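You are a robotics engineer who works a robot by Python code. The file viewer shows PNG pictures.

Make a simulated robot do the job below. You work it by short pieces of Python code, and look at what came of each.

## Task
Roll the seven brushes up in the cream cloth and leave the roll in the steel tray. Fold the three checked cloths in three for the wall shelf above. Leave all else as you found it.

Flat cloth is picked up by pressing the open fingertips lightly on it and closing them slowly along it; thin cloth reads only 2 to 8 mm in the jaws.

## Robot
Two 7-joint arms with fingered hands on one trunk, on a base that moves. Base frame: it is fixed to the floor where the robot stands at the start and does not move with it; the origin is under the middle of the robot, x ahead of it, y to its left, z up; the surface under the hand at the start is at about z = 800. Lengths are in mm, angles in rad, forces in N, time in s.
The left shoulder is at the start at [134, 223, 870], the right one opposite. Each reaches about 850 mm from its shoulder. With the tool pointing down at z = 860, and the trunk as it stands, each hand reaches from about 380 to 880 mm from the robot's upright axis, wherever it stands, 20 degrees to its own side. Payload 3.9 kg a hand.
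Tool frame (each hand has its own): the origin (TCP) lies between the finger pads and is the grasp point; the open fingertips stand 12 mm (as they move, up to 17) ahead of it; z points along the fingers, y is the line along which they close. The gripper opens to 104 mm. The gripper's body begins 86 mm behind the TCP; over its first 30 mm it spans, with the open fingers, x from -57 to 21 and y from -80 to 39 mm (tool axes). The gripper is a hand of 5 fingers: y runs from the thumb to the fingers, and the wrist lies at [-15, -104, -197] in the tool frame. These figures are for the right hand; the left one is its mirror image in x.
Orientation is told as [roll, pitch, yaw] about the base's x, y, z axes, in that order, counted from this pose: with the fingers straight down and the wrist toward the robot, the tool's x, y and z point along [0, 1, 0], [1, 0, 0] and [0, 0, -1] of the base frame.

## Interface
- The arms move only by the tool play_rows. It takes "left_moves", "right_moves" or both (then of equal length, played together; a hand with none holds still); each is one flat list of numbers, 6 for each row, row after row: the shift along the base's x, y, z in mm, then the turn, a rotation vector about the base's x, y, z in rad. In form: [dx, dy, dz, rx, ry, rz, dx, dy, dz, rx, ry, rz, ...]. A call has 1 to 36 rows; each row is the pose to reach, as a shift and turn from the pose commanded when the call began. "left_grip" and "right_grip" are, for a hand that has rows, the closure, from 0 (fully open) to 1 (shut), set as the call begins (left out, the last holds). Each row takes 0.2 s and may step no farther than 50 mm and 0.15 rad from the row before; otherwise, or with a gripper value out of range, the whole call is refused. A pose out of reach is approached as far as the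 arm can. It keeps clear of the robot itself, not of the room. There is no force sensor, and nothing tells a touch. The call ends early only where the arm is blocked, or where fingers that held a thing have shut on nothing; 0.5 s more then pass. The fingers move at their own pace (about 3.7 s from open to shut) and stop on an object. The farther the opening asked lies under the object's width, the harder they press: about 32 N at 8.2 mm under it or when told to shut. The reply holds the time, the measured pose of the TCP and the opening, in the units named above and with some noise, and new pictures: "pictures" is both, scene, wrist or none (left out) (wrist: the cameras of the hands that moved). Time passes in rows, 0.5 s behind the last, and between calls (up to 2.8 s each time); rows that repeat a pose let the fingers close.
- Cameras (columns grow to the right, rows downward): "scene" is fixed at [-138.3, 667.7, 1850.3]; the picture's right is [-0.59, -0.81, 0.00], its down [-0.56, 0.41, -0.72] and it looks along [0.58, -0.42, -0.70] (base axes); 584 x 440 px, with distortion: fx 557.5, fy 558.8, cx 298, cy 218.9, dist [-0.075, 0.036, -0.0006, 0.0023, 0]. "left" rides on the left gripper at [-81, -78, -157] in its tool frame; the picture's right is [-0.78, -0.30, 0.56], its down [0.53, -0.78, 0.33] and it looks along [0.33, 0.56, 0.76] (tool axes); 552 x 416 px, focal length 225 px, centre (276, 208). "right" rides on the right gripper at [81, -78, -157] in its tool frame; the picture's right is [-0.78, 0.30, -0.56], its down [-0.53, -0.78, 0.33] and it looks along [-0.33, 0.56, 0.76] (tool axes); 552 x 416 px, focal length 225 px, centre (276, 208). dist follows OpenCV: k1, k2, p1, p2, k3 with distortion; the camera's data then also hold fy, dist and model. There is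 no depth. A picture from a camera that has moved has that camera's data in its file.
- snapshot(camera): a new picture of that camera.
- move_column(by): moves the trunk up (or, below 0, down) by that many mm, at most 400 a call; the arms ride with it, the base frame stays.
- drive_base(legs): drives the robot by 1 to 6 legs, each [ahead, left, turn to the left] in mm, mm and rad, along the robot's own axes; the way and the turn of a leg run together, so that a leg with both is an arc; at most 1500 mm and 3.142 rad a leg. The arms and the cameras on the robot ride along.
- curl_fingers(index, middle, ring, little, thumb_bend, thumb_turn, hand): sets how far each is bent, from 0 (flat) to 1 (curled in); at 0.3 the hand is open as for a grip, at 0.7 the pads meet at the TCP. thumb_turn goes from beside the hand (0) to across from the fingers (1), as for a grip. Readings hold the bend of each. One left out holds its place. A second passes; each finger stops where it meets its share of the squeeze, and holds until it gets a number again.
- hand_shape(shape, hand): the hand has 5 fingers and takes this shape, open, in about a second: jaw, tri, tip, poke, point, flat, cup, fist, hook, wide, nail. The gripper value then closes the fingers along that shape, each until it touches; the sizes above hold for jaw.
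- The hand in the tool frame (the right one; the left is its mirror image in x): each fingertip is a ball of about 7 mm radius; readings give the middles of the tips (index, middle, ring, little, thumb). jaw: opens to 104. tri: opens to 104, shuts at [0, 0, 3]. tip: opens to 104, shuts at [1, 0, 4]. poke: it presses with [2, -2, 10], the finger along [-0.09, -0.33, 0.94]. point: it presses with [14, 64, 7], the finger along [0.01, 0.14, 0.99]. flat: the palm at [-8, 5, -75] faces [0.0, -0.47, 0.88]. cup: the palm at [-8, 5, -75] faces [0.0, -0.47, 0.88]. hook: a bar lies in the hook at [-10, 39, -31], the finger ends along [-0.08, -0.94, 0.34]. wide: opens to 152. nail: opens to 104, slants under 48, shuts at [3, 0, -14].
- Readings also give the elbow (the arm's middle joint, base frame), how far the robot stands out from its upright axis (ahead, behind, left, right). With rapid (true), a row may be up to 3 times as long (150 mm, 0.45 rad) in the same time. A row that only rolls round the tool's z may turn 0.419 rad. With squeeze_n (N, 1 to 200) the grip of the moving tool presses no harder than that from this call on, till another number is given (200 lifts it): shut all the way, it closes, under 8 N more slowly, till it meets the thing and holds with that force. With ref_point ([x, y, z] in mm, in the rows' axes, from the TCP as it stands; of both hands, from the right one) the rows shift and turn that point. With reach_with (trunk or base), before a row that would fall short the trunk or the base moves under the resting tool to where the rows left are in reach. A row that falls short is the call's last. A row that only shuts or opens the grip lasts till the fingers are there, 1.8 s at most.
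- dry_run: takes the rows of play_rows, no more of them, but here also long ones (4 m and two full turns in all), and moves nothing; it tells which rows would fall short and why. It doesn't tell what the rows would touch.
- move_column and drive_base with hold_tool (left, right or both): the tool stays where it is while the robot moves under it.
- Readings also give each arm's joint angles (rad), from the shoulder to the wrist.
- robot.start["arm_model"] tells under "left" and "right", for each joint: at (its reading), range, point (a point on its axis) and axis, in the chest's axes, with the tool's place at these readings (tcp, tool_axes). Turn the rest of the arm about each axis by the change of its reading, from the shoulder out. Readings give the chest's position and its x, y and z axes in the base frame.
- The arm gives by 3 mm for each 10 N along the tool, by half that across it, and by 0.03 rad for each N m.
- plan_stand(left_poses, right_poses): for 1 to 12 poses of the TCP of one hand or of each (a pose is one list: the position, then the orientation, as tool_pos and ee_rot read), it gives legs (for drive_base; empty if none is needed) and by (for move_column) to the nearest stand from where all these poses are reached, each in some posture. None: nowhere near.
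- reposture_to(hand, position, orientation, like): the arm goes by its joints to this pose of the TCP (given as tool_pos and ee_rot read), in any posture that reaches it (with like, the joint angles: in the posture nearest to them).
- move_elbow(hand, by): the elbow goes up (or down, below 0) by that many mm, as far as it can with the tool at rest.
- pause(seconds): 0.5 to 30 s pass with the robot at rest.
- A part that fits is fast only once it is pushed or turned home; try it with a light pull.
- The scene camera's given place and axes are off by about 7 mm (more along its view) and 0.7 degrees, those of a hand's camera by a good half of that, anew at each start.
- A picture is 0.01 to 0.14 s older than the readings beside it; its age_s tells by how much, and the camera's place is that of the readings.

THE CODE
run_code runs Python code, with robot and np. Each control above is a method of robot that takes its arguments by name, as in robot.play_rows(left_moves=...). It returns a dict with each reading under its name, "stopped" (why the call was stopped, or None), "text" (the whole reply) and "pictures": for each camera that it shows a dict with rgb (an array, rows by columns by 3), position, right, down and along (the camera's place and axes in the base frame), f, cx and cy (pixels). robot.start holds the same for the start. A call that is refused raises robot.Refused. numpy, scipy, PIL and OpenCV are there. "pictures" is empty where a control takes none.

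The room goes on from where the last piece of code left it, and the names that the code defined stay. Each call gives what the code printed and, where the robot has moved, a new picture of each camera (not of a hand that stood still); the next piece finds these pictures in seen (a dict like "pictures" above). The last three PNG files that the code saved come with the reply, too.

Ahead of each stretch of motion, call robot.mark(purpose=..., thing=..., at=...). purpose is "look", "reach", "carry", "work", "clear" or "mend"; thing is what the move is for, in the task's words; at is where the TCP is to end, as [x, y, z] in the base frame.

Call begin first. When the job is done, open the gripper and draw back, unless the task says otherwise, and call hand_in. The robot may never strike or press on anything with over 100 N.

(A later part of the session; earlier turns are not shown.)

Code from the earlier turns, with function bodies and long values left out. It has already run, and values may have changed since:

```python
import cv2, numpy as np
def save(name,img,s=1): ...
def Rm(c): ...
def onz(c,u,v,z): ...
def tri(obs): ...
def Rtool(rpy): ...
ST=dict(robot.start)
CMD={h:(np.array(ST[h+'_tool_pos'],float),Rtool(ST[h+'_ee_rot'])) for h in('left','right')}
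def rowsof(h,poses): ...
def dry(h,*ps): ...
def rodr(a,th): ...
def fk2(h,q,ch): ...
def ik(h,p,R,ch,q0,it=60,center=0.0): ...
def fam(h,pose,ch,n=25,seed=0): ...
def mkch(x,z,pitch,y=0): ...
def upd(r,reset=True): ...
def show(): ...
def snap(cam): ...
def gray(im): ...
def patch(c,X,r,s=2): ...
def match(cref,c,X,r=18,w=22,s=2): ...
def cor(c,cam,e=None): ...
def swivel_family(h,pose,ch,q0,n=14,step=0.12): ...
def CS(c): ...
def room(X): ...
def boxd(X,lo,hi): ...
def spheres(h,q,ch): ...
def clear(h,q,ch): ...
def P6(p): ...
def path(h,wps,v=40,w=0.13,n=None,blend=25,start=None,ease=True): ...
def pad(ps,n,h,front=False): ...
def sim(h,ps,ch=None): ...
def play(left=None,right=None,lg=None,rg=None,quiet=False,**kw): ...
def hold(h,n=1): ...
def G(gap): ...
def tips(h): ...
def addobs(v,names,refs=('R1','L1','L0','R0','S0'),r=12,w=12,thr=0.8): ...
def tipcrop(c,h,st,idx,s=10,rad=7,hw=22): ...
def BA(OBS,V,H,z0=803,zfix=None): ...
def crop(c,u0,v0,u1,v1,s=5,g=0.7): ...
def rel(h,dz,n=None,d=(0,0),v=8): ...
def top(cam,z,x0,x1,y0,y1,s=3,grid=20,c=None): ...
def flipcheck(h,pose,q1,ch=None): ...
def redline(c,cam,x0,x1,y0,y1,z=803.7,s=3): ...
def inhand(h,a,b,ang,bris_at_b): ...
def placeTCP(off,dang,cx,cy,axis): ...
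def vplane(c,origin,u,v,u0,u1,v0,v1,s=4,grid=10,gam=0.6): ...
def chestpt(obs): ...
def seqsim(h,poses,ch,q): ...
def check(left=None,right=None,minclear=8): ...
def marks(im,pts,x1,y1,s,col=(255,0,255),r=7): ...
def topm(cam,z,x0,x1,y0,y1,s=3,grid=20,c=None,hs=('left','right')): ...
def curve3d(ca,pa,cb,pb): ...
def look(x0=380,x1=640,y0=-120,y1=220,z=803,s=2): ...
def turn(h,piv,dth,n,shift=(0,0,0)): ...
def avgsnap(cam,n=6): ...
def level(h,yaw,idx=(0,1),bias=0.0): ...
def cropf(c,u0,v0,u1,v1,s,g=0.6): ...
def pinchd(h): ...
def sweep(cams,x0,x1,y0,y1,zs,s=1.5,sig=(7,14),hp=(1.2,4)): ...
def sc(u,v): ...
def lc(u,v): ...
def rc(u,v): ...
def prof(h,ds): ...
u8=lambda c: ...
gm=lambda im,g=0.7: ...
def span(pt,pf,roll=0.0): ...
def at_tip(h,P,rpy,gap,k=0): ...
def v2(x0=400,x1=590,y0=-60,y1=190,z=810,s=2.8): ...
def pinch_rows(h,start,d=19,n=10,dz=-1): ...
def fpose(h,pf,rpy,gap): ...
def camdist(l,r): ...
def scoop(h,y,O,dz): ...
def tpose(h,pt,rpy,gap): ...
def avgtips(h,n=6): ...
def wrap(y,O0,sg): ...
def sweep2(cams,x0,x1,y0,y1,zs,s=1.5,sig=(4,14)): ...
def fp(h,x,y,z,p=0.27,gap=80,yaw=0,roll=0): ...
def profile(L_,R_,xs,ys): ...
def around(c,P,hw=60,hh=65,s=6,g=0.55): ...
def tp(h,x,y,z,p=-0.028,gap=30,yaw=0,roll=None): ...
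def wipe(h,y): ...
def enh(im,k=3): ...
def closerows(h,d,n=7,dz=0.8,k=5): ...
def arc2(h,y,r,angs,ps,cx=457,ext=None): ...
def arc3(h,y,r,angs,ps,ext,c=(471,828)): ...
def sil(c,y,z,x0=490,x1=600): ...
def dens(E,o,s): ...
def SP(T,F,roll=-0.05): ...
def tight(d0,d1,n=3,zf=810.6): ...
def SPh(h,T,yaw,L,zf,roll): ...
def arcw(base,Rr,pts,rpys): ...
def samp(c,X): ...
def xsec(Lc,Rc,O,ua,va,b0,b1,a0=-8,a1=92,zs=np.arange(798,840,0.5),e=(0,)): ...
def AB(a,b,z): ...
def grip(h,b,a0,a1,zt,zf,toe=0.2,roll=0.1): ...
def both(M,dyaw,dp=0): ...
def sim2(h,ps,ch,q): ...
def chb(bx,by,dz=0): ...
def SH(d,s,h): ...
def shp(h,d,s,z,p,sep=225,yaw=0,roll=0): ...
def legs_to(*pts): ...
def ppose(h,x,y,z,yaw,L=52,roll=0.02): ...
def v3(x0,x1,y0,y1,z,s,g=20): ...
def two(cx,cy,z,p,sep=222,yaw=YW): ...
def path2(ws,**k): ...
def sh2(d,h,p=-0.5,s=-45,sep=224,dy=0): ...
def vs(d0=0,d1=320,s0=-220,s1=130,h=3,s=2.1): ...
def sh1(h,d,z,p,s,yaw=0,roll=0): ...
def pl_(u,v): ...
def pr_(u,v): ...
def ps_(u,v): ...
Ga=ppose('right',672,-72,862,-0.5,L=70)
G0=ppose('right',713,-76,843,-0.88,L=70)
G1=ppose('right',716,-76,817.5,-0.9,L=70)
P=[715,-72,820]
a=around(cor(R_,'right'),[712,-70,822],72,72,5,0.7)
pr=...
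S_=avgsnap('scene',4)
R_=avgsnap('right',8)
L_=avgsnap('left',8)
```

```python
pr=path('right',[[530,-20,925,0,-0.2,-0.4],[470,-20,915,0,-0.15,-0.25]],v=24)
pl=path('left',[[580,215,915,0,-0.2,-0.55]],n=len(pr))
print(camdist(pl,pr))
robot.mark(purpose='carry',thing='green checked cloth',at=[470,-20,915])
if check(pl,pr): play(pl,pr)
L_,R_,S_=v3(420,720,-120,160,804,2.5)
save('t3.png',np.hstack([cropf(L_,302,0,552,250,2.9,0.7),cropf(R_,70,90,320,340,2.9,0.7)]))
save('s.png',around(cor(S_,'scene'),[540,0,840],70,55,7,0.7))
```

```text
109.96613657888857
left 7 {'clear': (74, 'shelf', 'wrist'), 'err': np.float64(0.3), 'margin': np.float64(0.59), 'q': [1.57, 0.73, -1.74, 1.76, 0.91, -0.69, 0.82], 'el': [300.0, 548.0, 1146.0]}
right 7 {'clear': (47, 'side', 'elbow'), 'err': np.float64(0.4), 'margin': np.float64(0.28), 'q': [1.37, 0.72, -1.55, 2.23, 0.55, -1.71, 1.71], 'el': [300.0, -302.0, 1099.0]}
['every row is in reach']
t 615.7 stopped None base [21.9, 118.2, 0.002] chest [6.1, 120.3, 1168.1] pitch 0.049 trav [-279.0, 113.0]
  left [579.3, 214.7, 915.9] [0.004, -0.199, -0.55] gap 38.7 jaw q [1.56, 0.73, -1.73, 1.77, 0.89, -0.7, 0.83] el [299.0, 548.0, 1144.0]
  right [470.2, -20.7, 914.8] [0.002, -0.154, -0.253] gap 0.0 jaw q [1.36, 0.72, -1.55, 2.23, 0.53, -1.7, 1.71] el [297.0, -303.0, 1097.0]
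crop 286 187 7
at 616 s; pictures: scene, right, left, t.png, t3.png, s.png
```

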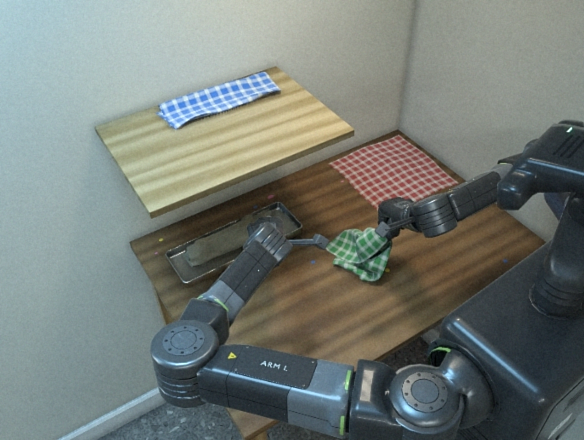

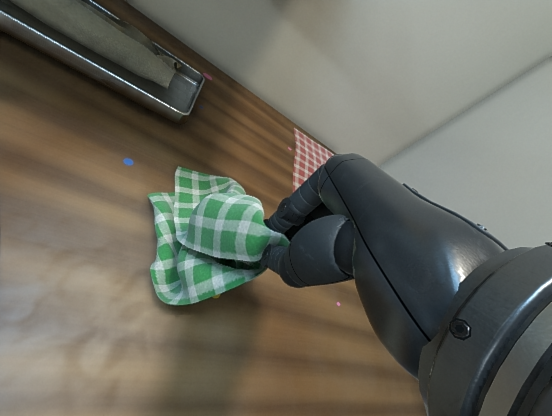

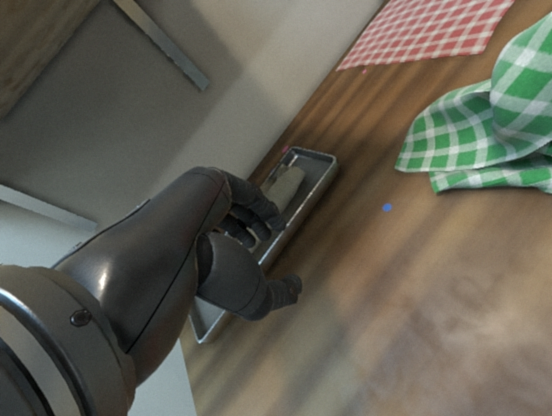

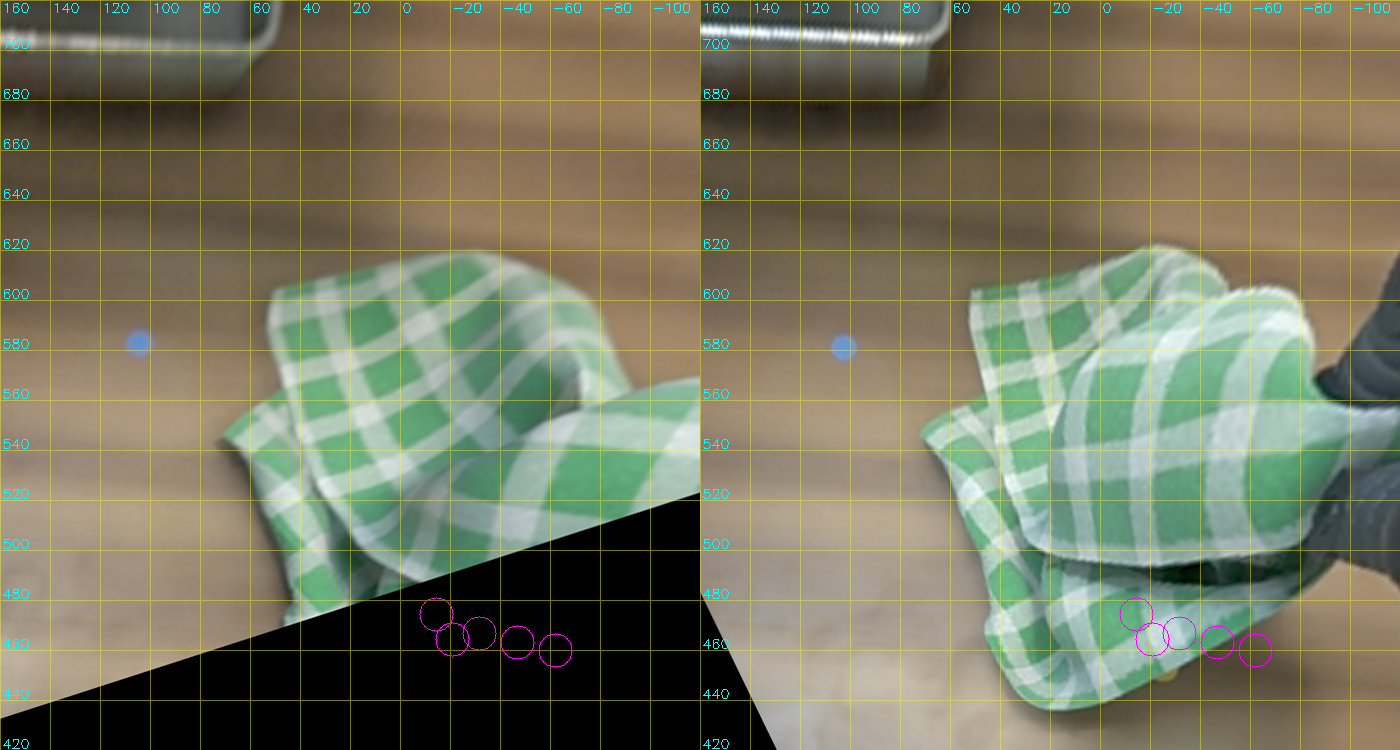

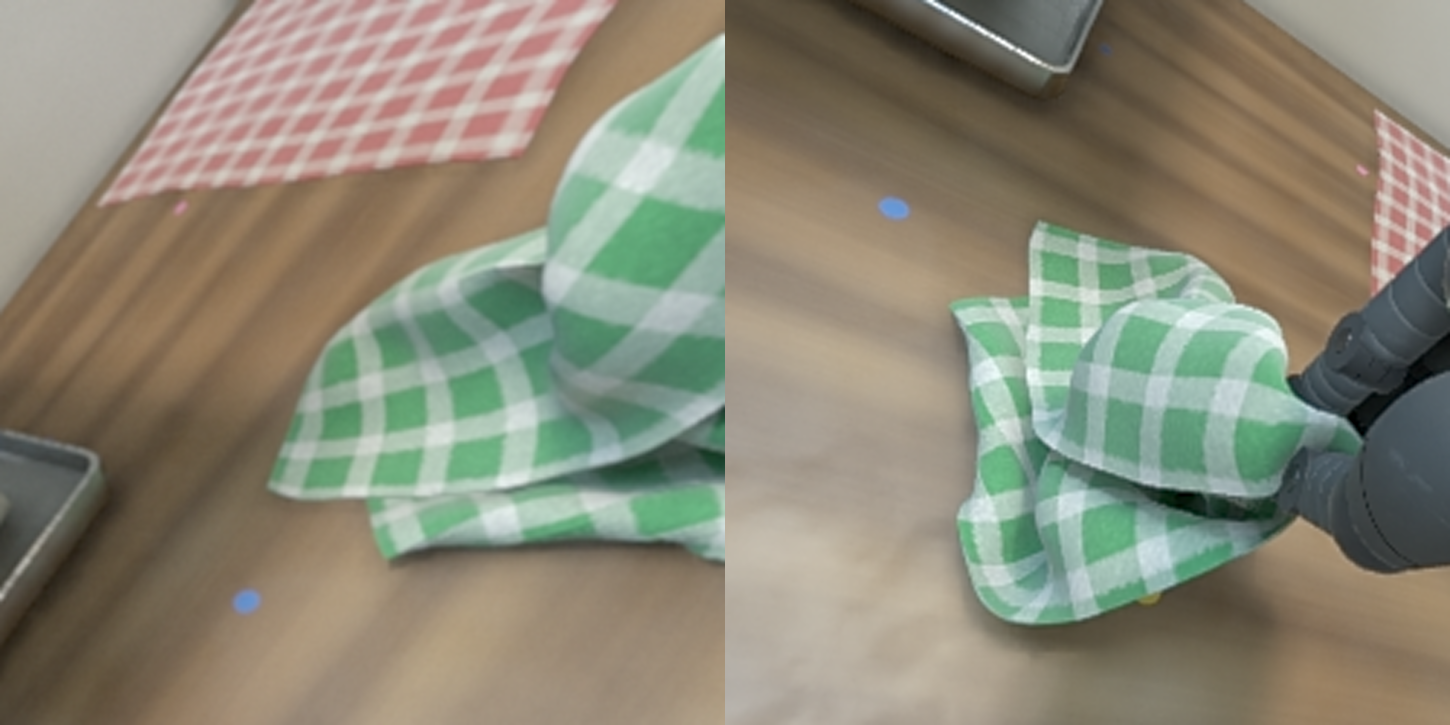

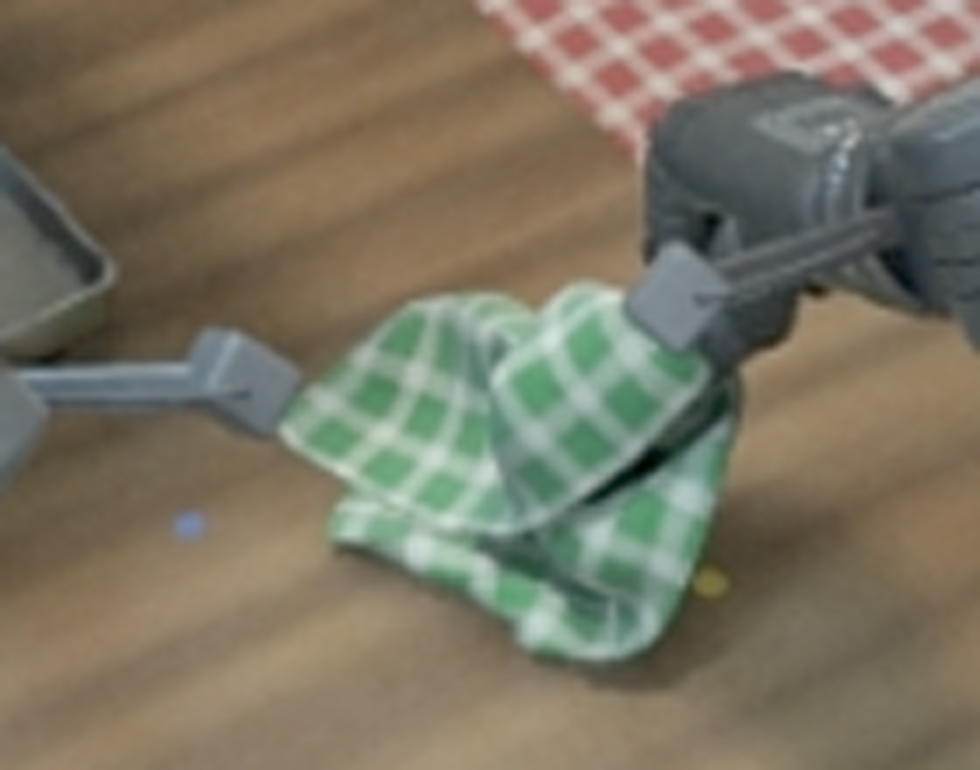

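```python
YG=-1.28
H0=SPh('left',[585,40,828],YG,48,828,-0.02)
pl=path('left',[(H0[0]+[2,35,22],Rtool([-0.02,-0.06,YG+0.12])),H0],v=[36,18])
print(camdist(pl,pad([],len(pl),'right')))
robot.mark(purpose='reach',thing='green checked cloth',at=H0[0].round().tolist())
if check(pl,None): play(pl,None,lg=G(34))
L_,R_,S_=v3(500,660,-60,100,804,4.4)
```

```text
100.59760533988361
left 9 {'clear': (38, 'shelf', 'wrist'), 'err': np.float64(0.1), 'margin': np.float64(0.42), 'q': [1.4, 0.02, -1.65, 0.83, 1.89, -0.79, -0.66], 'el': [363.0, 331.0, 1090.0]}
['every row is in reach']
t 618.9 stopped None base [21.9, 118.2, 0.002] chest [6.7, 119.0, 1167.8] pitch 0.049 trav [-279.0, 113.0]
  left [591.7, 16.6, 832.2] [-0.017, -0.03, -1.283] gap 35.8 jaw q [1.38, 0.03, -1.6, 0.84, 1.82, -0.8, -0.65] el [361.0, 333.9, 1083.0]
  right [470.0, -21.6, 914.5] [0.003, -0.152, -0.253] gap 0.0 jaw q [1.38, 0.72, -1.57, 2.23, 0.54, -1.7, 1.72] el [298.0, -303.0, 1101.0]
at 619 s; pictures: scene, left, t.png
```

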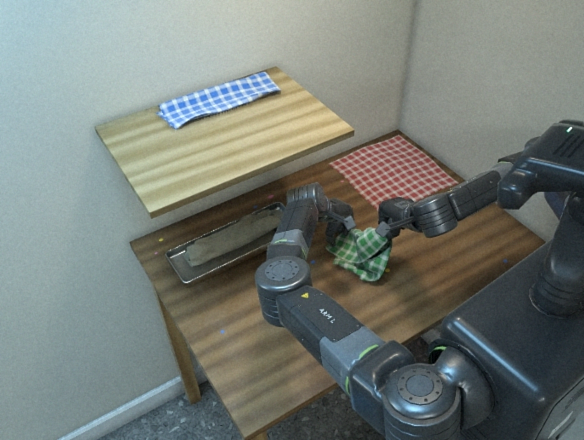

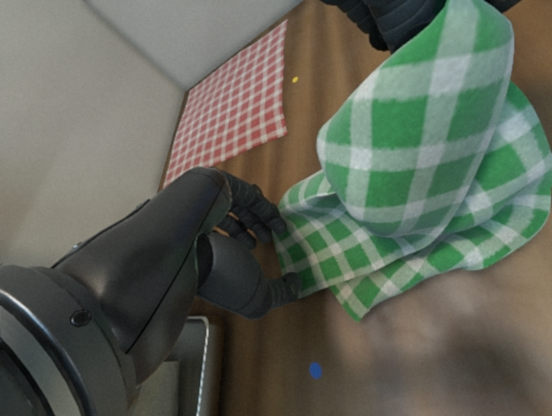

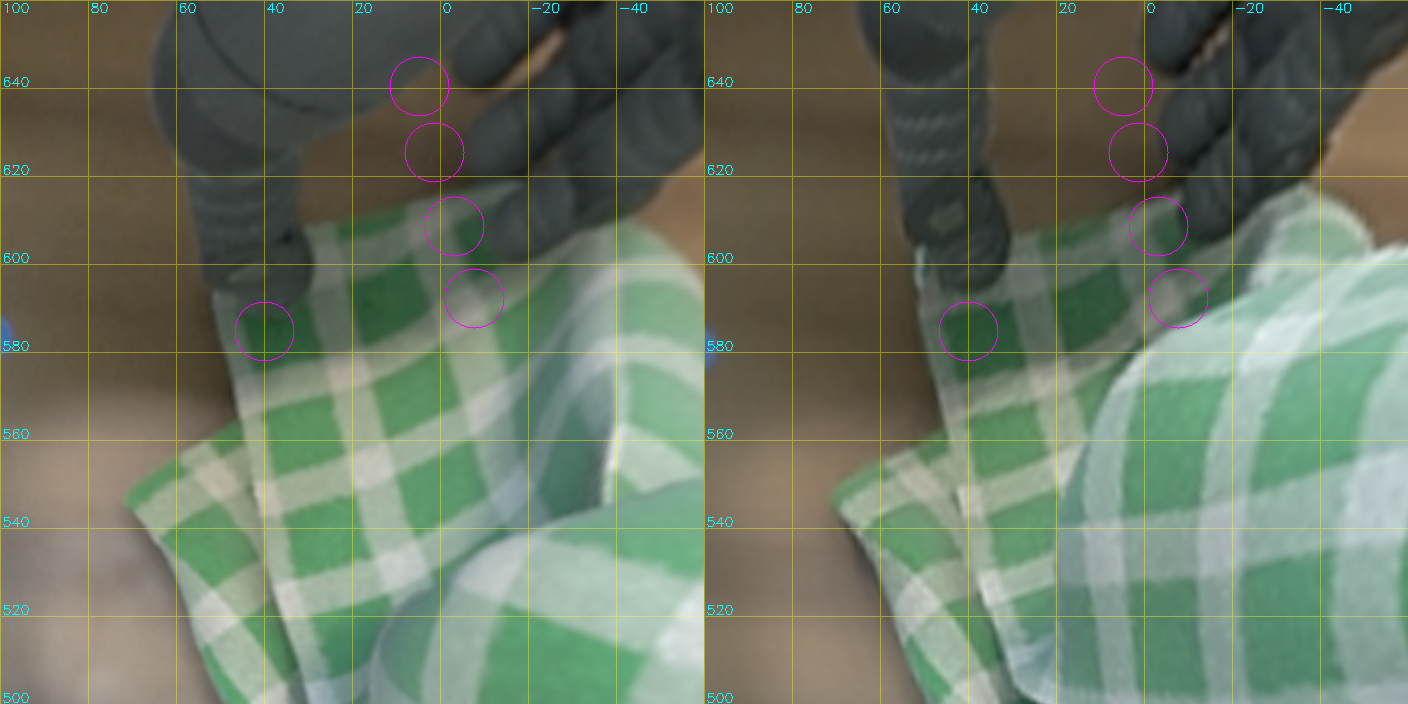

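```python
H1=SPh('left',[588.5,41.5,805.6],YG,49,806,-0.02)
play(path('left',[H1],n=3),None,quiet=True);print(tips('left').round(1)[[0,1,4]])
robot.mark(purpose='work',thing='green checked cloth',at=(H1[0]+[4,-15,0]).round().tolist())
play(closerows('left',16,9,dz=0.3,k=7),None,lg=1,squeeze_n=13)
print(pinchd('left'))
pl=path('left',[(CMD['left'][0]+[-3,3,18],CMD['left'][1]),[570,70,890,0,-0.08,-1.05]],v=[9,22])
robot.mark(purpose='carry',thing='green checked cloth',at=[570,70,890])
if check(pl,None): play(pl,None)
print(pinchd('left'))
L_=avgsnap('left',4);R_=avgsnap('right',4);S_=avgsnap('scene',4)
save('t3.png',np.hstack([cropf(L_,230,30,552,352,2.25,0.7),cropf(R_,20,30,342,352,2.25,0.7)]))
save('s.png',around(cor(S_,'scene'),[520,20,860],70,55,7,0.7))
```

```text
[[595.8  -6.6 810.4]
 [611.8  -2.  810.3]
 [587.4  42.8 809.6]]
t 622.1 stopped None base [21.9, 118.2, 0.002] chest [6.0, 118.8, 1167.8] pitch 0.049 trav [-279.0, 113.0]
  left [600.1, 2.0, 814.2] [-0.017, -0.037, -1.283] gap 0.0 jaw q [1.33, -0.07, -1.56, 0.66, 1.84, -0.82, -0.76] el [355.0, 302.0, 1070.0]
  right [469.8, -21.6, 914.5] [0.004, -0.152, -0.253] gap 0.0 jaw q [1.38, 0.72, -1.57, 2.23, 0.54, -1.7, 1.72] el [299.0, -303.0, 1101.0]
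[15.4 14.8]
left 8 {'clear': (28, 'shelf', 'wrist'), 'err': np.float64(0.3), 'margin': np.float64(0.34), 'q': [1.55, 0.32, -1.74, 1.37, 1.55, -0.64, -0.0], 'el': [359.0, 428.0, 1139.0]}
['every row is in reach']
t 624.4 stopped None base [21.9, 118.2, 0.002] chest [6.7, 119.4, 1167.3] pitch 0.05 trav [-279.0, 113.0]
  left [569.4, 70.1, 890.8] [-0.002, -0.08, -1.051] gap 0.0 jaw q [1.59, 0.31, -1.81, 1.38, 1.58, -0.6, 0.01] el [360.0, 429.0, 1149.0]
  right [470.1, -21.5, 914.6] [0.004, -0.152, -0.255] gap 0.0 jaw q [1.38, 0.72, -1.57, 2.23, 0.54, -1.7, 1.72] el [299.0, -303.0, 1101.0]
[14.9 14.7]
crop 286 190 7
at 624 s; pictures: scene, left, t3.png, s.png
```

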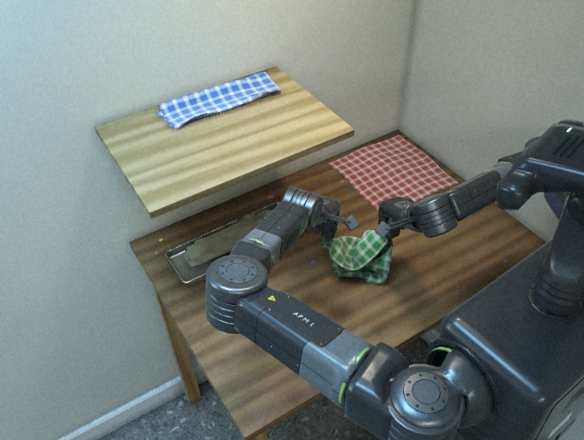

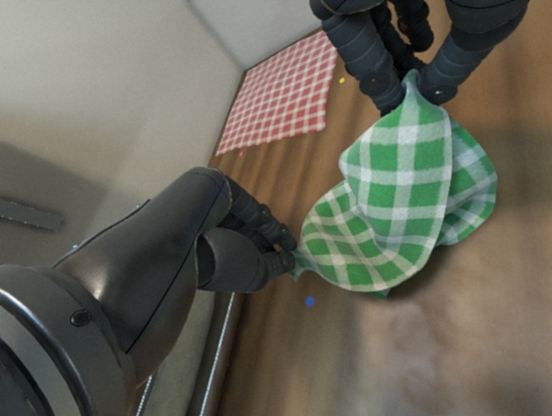

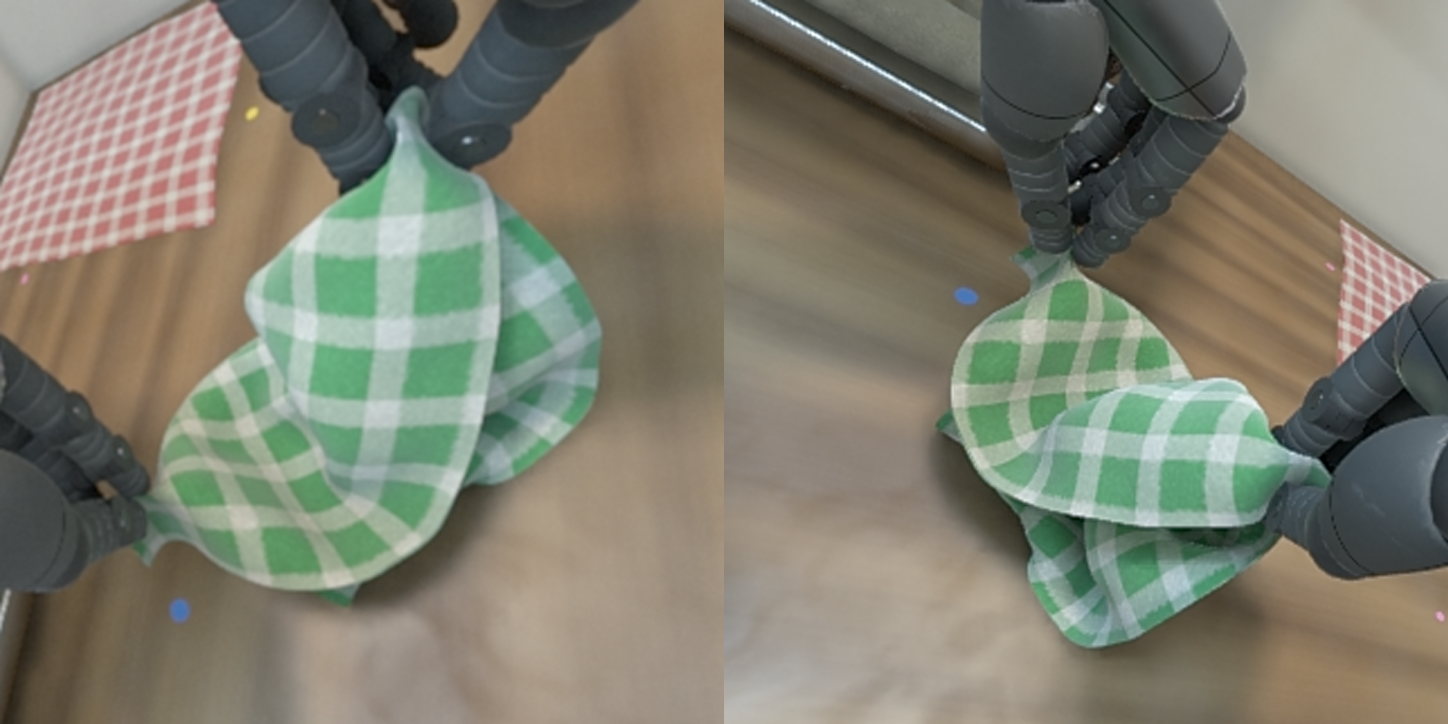

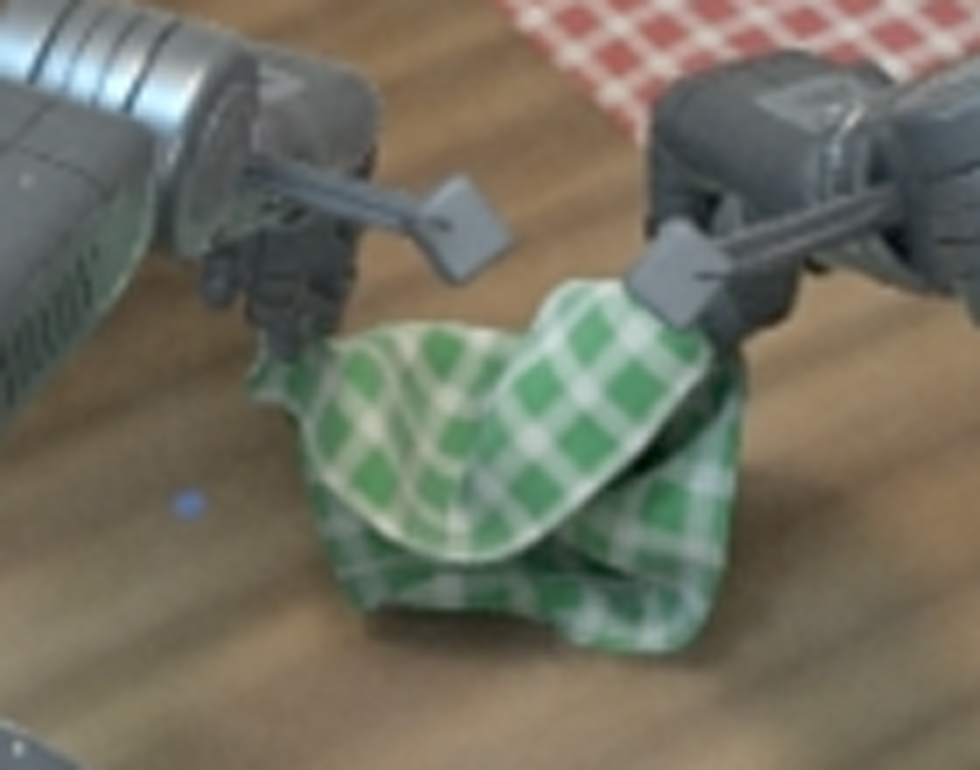

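```python
W=two(495,125,1085,-0.3,216)
pl=path('left',[[530,170,950,0,-0.15,-0.55],[505,222,1010,0,-0.22,-0.2],W[0]],v=26)
pr=path('right',[[476,0,960,0,-0.2,-0.2],[484,14,1015,0,-0.25,-0.1],W[1]],v=[10,13,20],n=len(pl))
print(camdist(pl,pr),[round(np.linalg.norm(a[0]-b[0])) for a,b in zip(pl,pr)])
robot.mark(purpose='work',thing='green checked cloth',at=W[1][0].round().tolist())
if check(pl,pr): play(pl,pr)
print(pinchd('left'),pinchd('right'))
L_=avgsnap('left',4);R_=avgsnap('right',4);S_=avgsnap('scene',4)
save('t3.png',np.hstack([cropf(L_,200,60,552,416,2.1,0.7),cropf(R_,0,60,352,416,2.1,0.7)]))
save('s.png',around(cor(S_,'scene'),[495,125,960],80,65,6,0.7))
```

```text
52.694832232096765 [139, 144, 151, 159, 169, 179, 188, 197, 207, 211, 213, 215, 216]
left 13 {'clear': (32, 'shelf', 'wrist'), 'err': np.float64(0.2), 'margin': np.float64(0.31), 'q': [2.01, 0.75, -1.71, 2.2, 0.93, -1.36, 1.5], 'el': [278.0, 552.0, 1256.0]}
right 13 {'clear': (49, 'side', 'elbow'), 'err': np.float64(0.4), 'margin': np.float64(0.25), 'q': [1.69, 0.65, -1.35, 2.22, 0.82, -1.74, 1.47], 'el': [319.0, -286.0, 1185.0]}
['every row is in reach']
t 628.1 stopped None base [21.9, 118.2, 0.002] chest [5.8, 120.3, 1168.1] pitch 0.048 trav [-279.0, 113.0]
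  left [500.2, 232.4, 1085.8] [0.002, -0.295, -0.058] gap 0.0 jaw q [1.96, 0.74, -1.66, 2.2, 0.92, -1.4, 1.48] el [282.1, 553.0, 1246.0]
  right [488.7, 16.9, 1085.1] [0.0, -0.3, -0.054] gap 0.0 jaw q [1.67, 0.66, -1.35, 2.23, 0.8, -1.74, 1.47] el [316.0, -287.0, 1182.0]
[14.9 14.7] [12.1 10.9]
crop 249 177 6
at 628 s; pictures: scene, right, left, t3.png, s.png
```

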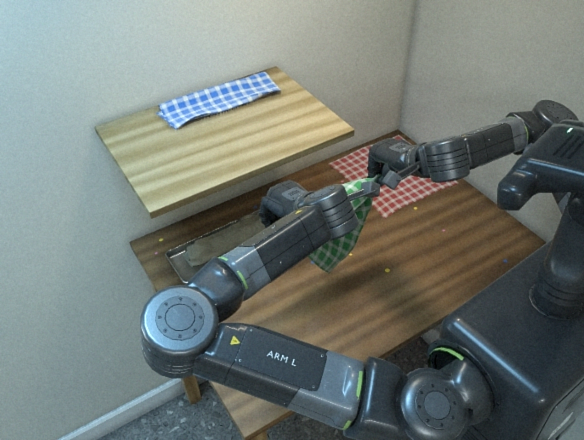

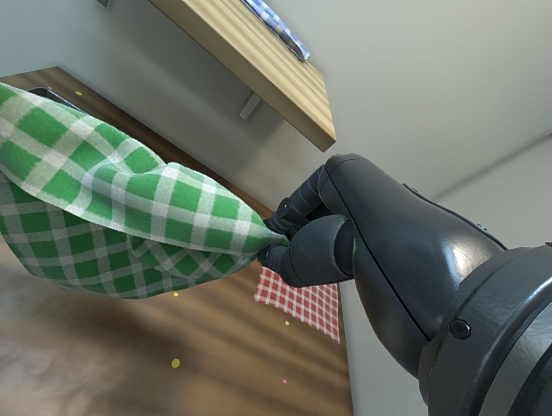

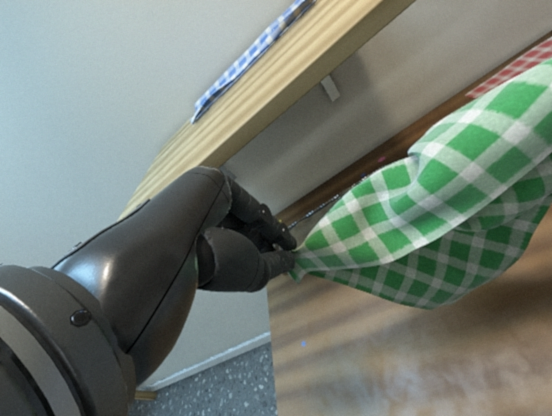

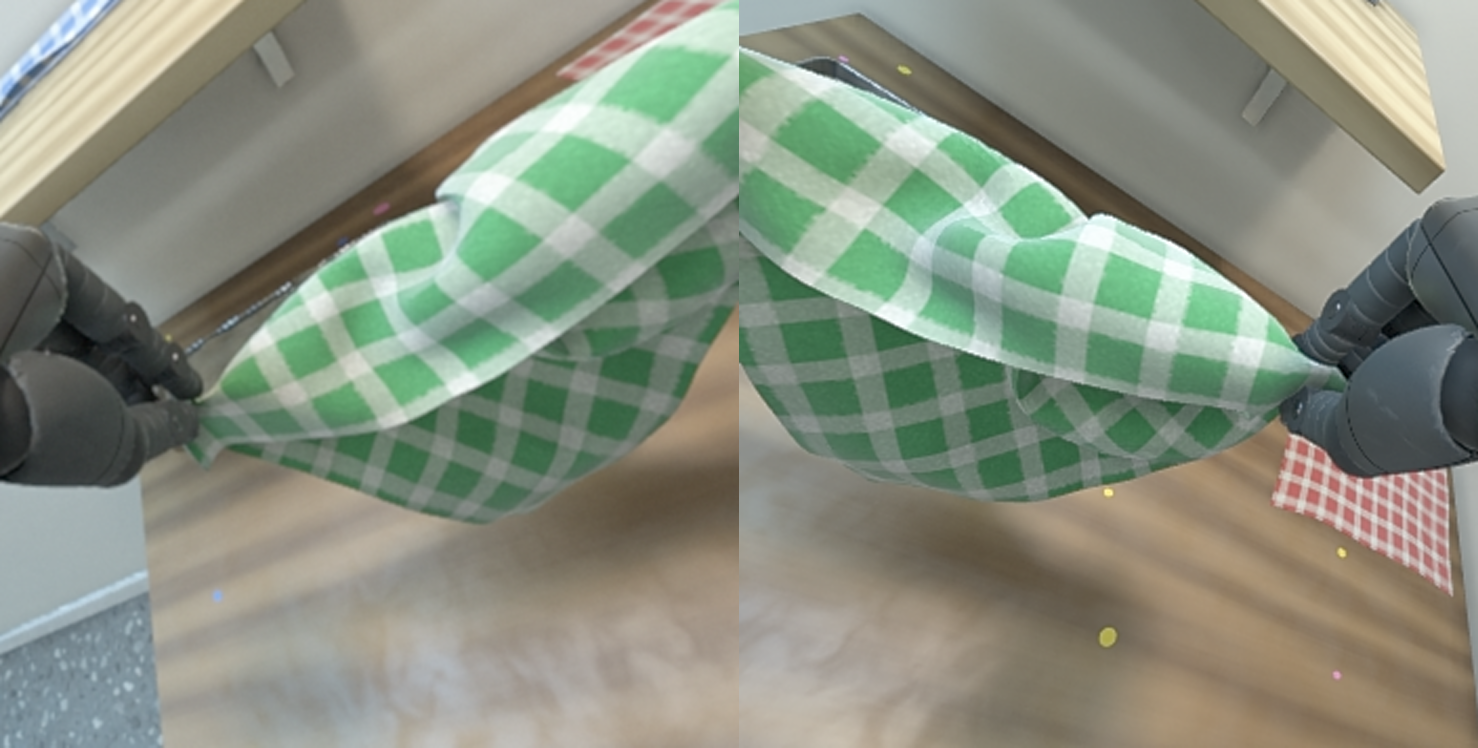

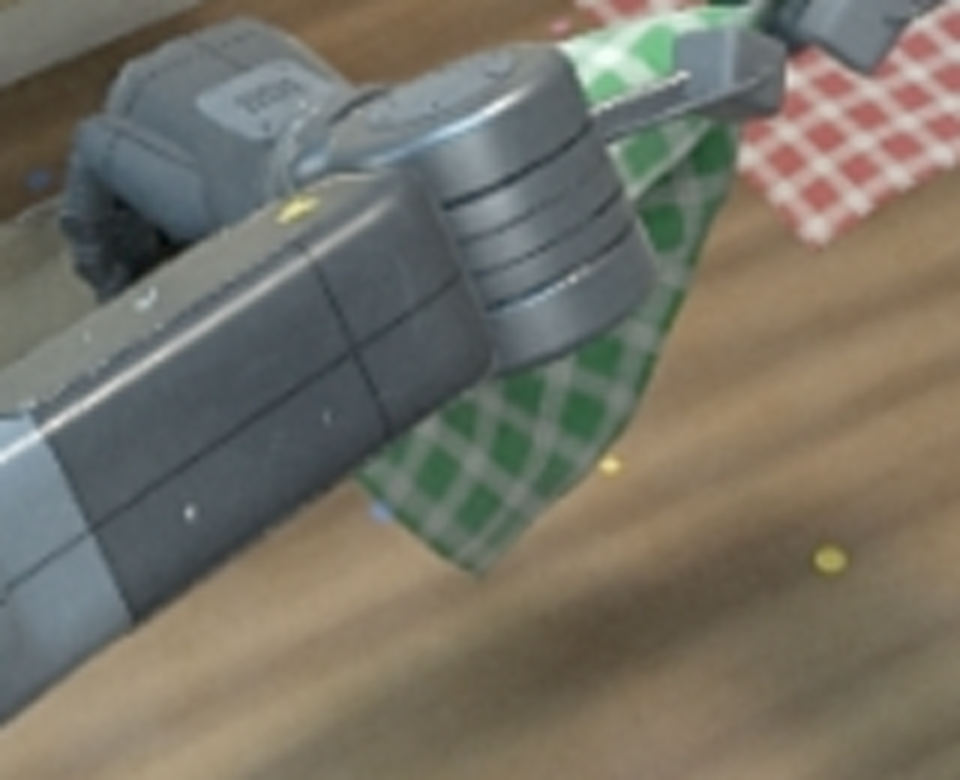

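```python
R_=avgsnap('right',12)
save('t.png',cropf(R_,170,195,320,300,9,0.5))
print(ST['right_fingertips'],ST['right_bend'],ST['left_fingertips'],ST['left_bend'])
cl,cr,cs=cor(L_,'left'),cor(R_,'right'),cor(S_,'scene')
print(tri([(cl,200+488/2.1,60+523/2.1),(cs,249+478/6,177+575/6)]))
```

```text
[[6.8, 1.9, 4.2], [-11.5, -1.2, 4.1], [-27.2, -0.3, -0.1], [-42.9, 2.2, -12.1], [-2.0, -6.2, 2.2]] [0.7, 0.72, 0.72, 0.72, 0.7, 1.0] [[-7.7, 5.1, 5.3], [11.3, 1.1, 3.9], [27.8, 0.3, 0.6], [43.6, 2.0, -12.9], [-0.4, -7.7, 3.3]] [0.68, 0.71, 0.72, 0.72, 0.7, 1.0]
(array([463.89713717, 158.99537308, 916.09382894]), [[7.2, 4.3], [-2.7, -1.4]])
at 628 s; pictures: t.png
```

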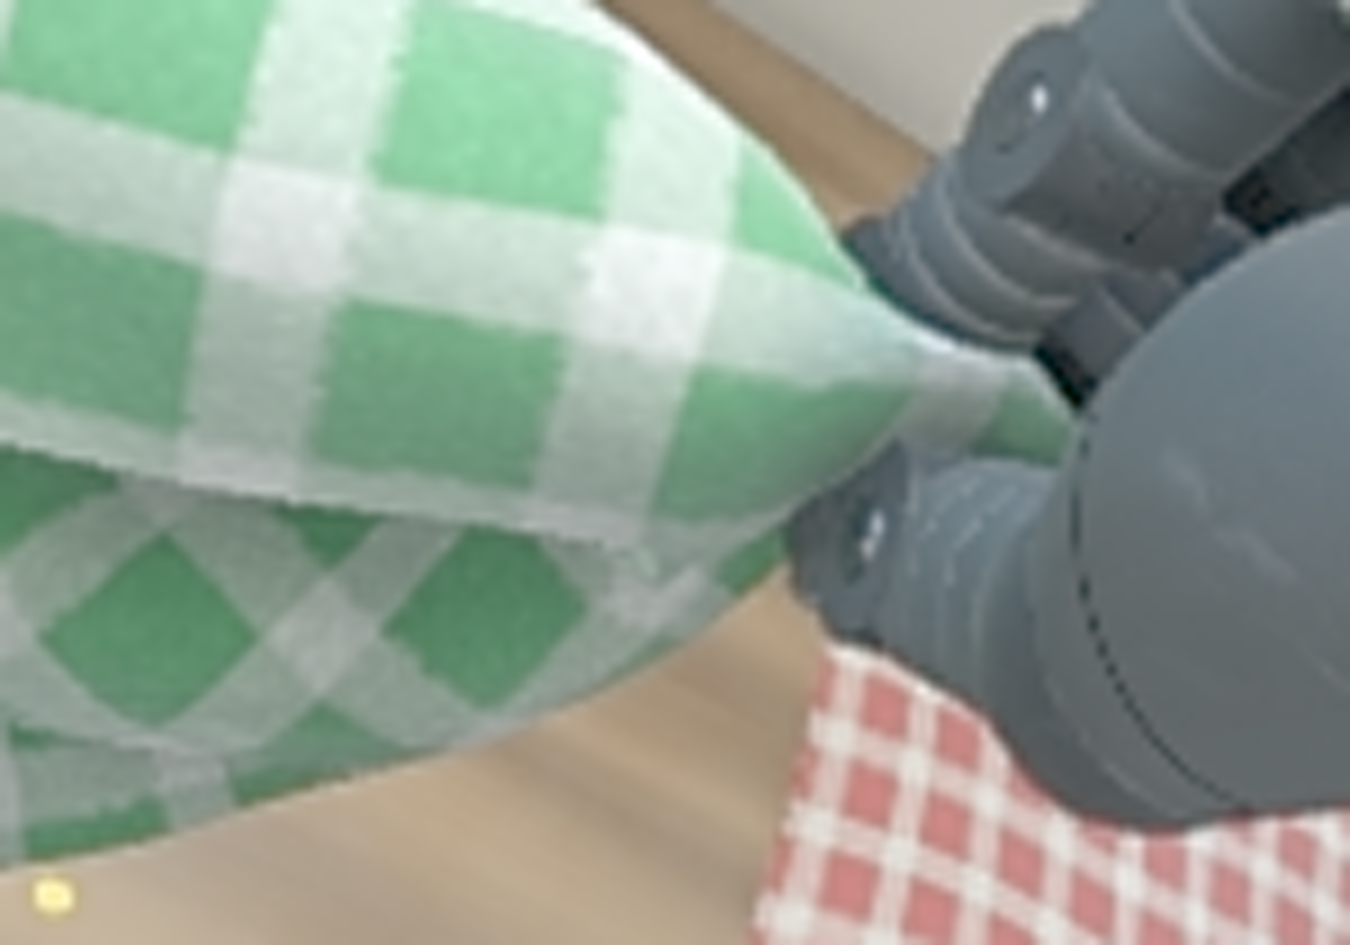

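```python
L_=avgsnap('left',12);S_=avgsnap('scene',12)
save('t.png',cropf(L_,280,150,552,330,5,0.5))
save('t3.png',cropf(R_,0,150,272,330,5,0.5))
save('s.png',cropf(S_,295,165,395,280,8,0.6))
```

```text
at 628 s; pictures: t.png, t3.png, s.png
```

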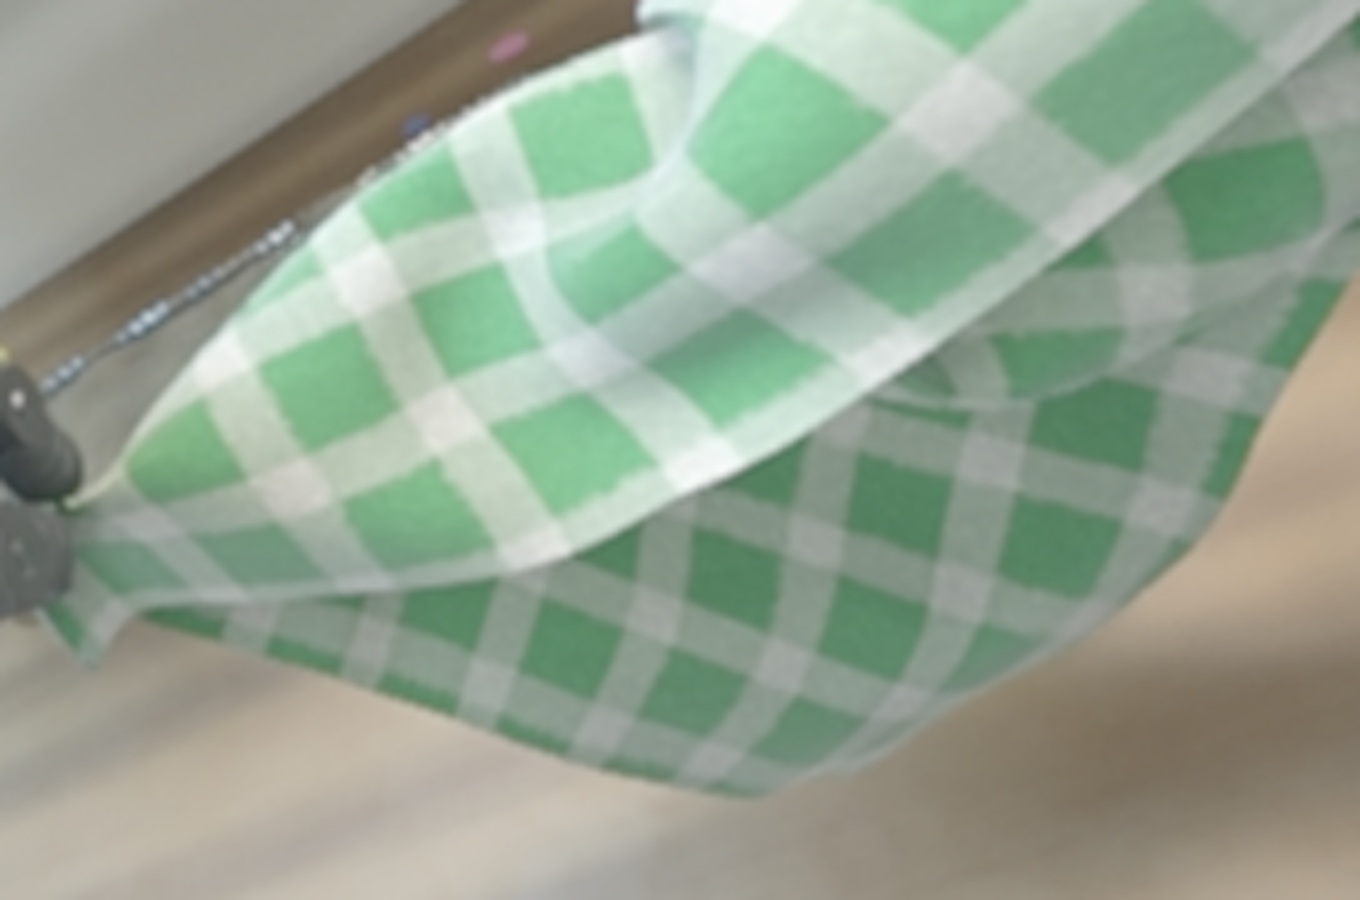

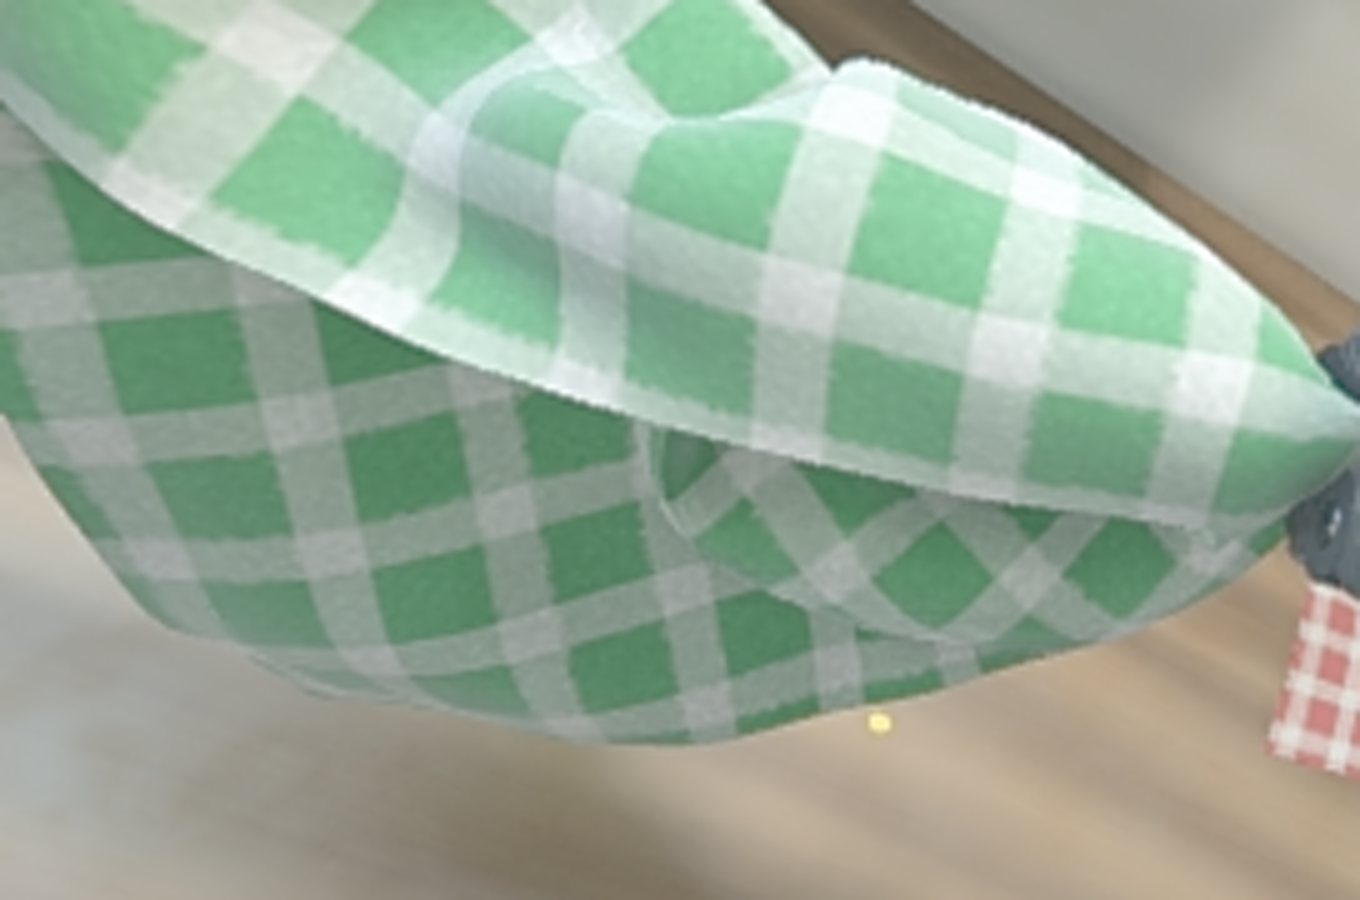

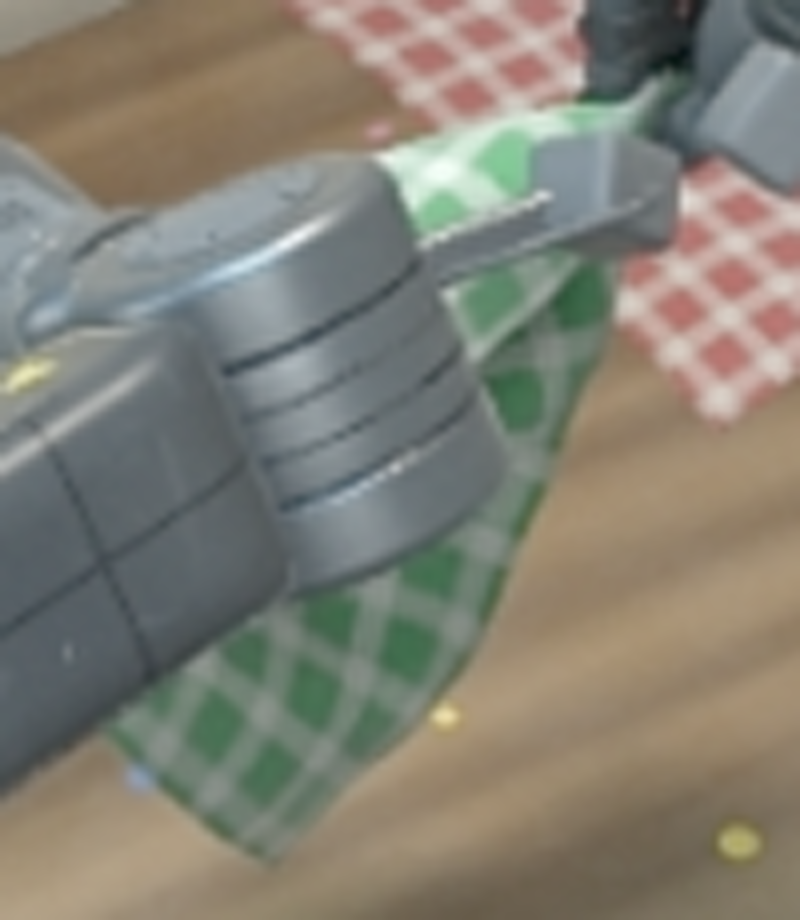

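```python
for z in(850,870,890): print(onz(cs,295+272/8,165+862/8,z).round())
ws=[two(545,120,1065,-0.5,216),two(580,118,1040,-0.6,216),two(560,120,1008,-0.52,216),two(515,123,960,-0.35,216),two(470,126,905,-0.15,216),two(435,128,865,-0.03,216)]
pl,pr=path2(ws,v=[30,22,18,26,28,24])
robot.mark(purpose='mend',thing='green checked cloth',at=pr[-1][0].round().tolist())
ok=check(pl,pr)
```

```text
[499. 120. 850.]
[486. 131. 870.]
[474. 142. 890.]
left 16 {'clear': (10, 'shelf', 'knuck'), 'err': np.float64(0.3), 'margin': np.float64(0.3), 'q': [1.57, 0.72, -1.91, 2.21, 0.62, -1.3, 1.67], 'el': [300.0, 546.0, 1145.0]}
right 16 {'clear': (12, 'shelf', 'knuck'), 'err': np.float64(0.3), 'margin': np.float64(0.28), 'q': [1.29, 0.68, -1.61, 2.24, 0.55, -1.59, 1.64], 'el': [301.0, -291.0, 1075.0]}
['every row is in reach']
at 628 s; pictures: scene
```

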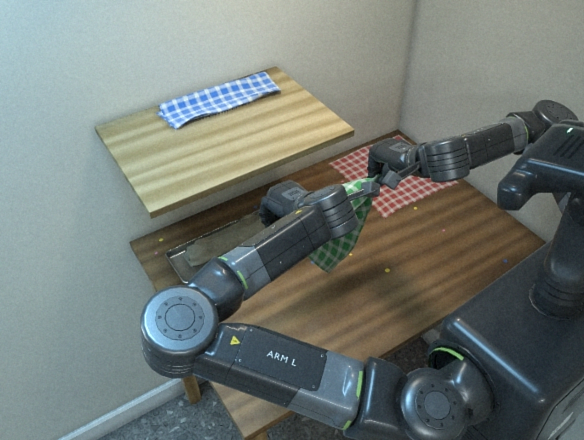

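```python
ws=[two(535,120,1062,-0.5,216),two(570,118,1040,-0.64,216),two(550,120,1010,-0.55,216),two(505,123,965,-0.35,216),two(460,126,915,-0.15,216),two(430,130,875,-0.02,216)]
pl,pr=path2(ws,v=[30,22,18,26,28,24])
if check(pl,pr): play(pl,pr)
print(pinchd('left'),pinchd('right'))
L_,R_,S_=v3(360,660,-30,280,804,2.35)
save('t3.png',np.hstack([cropf(L_,230,0,552,322,2.25,0.7),cropf(R_,0,0,322,322,2.25,0.7)]))
save('s.png',around(cor(S_,'scene'),[500,125,830],80,65,6,0.7))
```

```text
left 15 {'clear': (20, 'shelf', 'knuck'), 'err': np.float64(0.3), 'margin': np.float64(0.27), 'q': [1.6, 0.73, -1.9, 2.24, 0.65, -1.31, 1.66], 'el': [298.0, 549.0, 1152.0]}
right 15 {'clear': (21, 'shelf', 'knuck'), 'err': np.float64(0.4), 'margin': np.float64(0.25), 'q': [1.31, 0.67, -1.59, 2.26, 0.58, -1.61, 1.64], 'el': [304.0, -289.0, 1080.0]}
['every row is in reach']
t 631.5 stopped None base [21.9, 118.2, 0.002] chest [5.8, 120.2, 1167.6] pitch 0.049 trav [-279.0, 113.0]
  left [434.5, 237.3, 875.3] [0.0, -0.021, -0.058] gap 0.0 jaw q [1.6, 0.73, -1.91, 2.24, 0.64, -1.32, 1.67] el [299.0, 549.0, 1150.0]
  right [423.0, 21.3, 874.9] [0.0, -0.019, -0.056] gap 0.0 jaw q [1.3, 0.68, -1.59, 2.26, 0.57, -1.61, 1.64] el [301.0, -290.0, 1077.0]
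[14.9 14.7] [11.5 10.2]
crop 246 214 6
at 632 s; pictures: scene, right, left, t.png, t3.png, s.png
```

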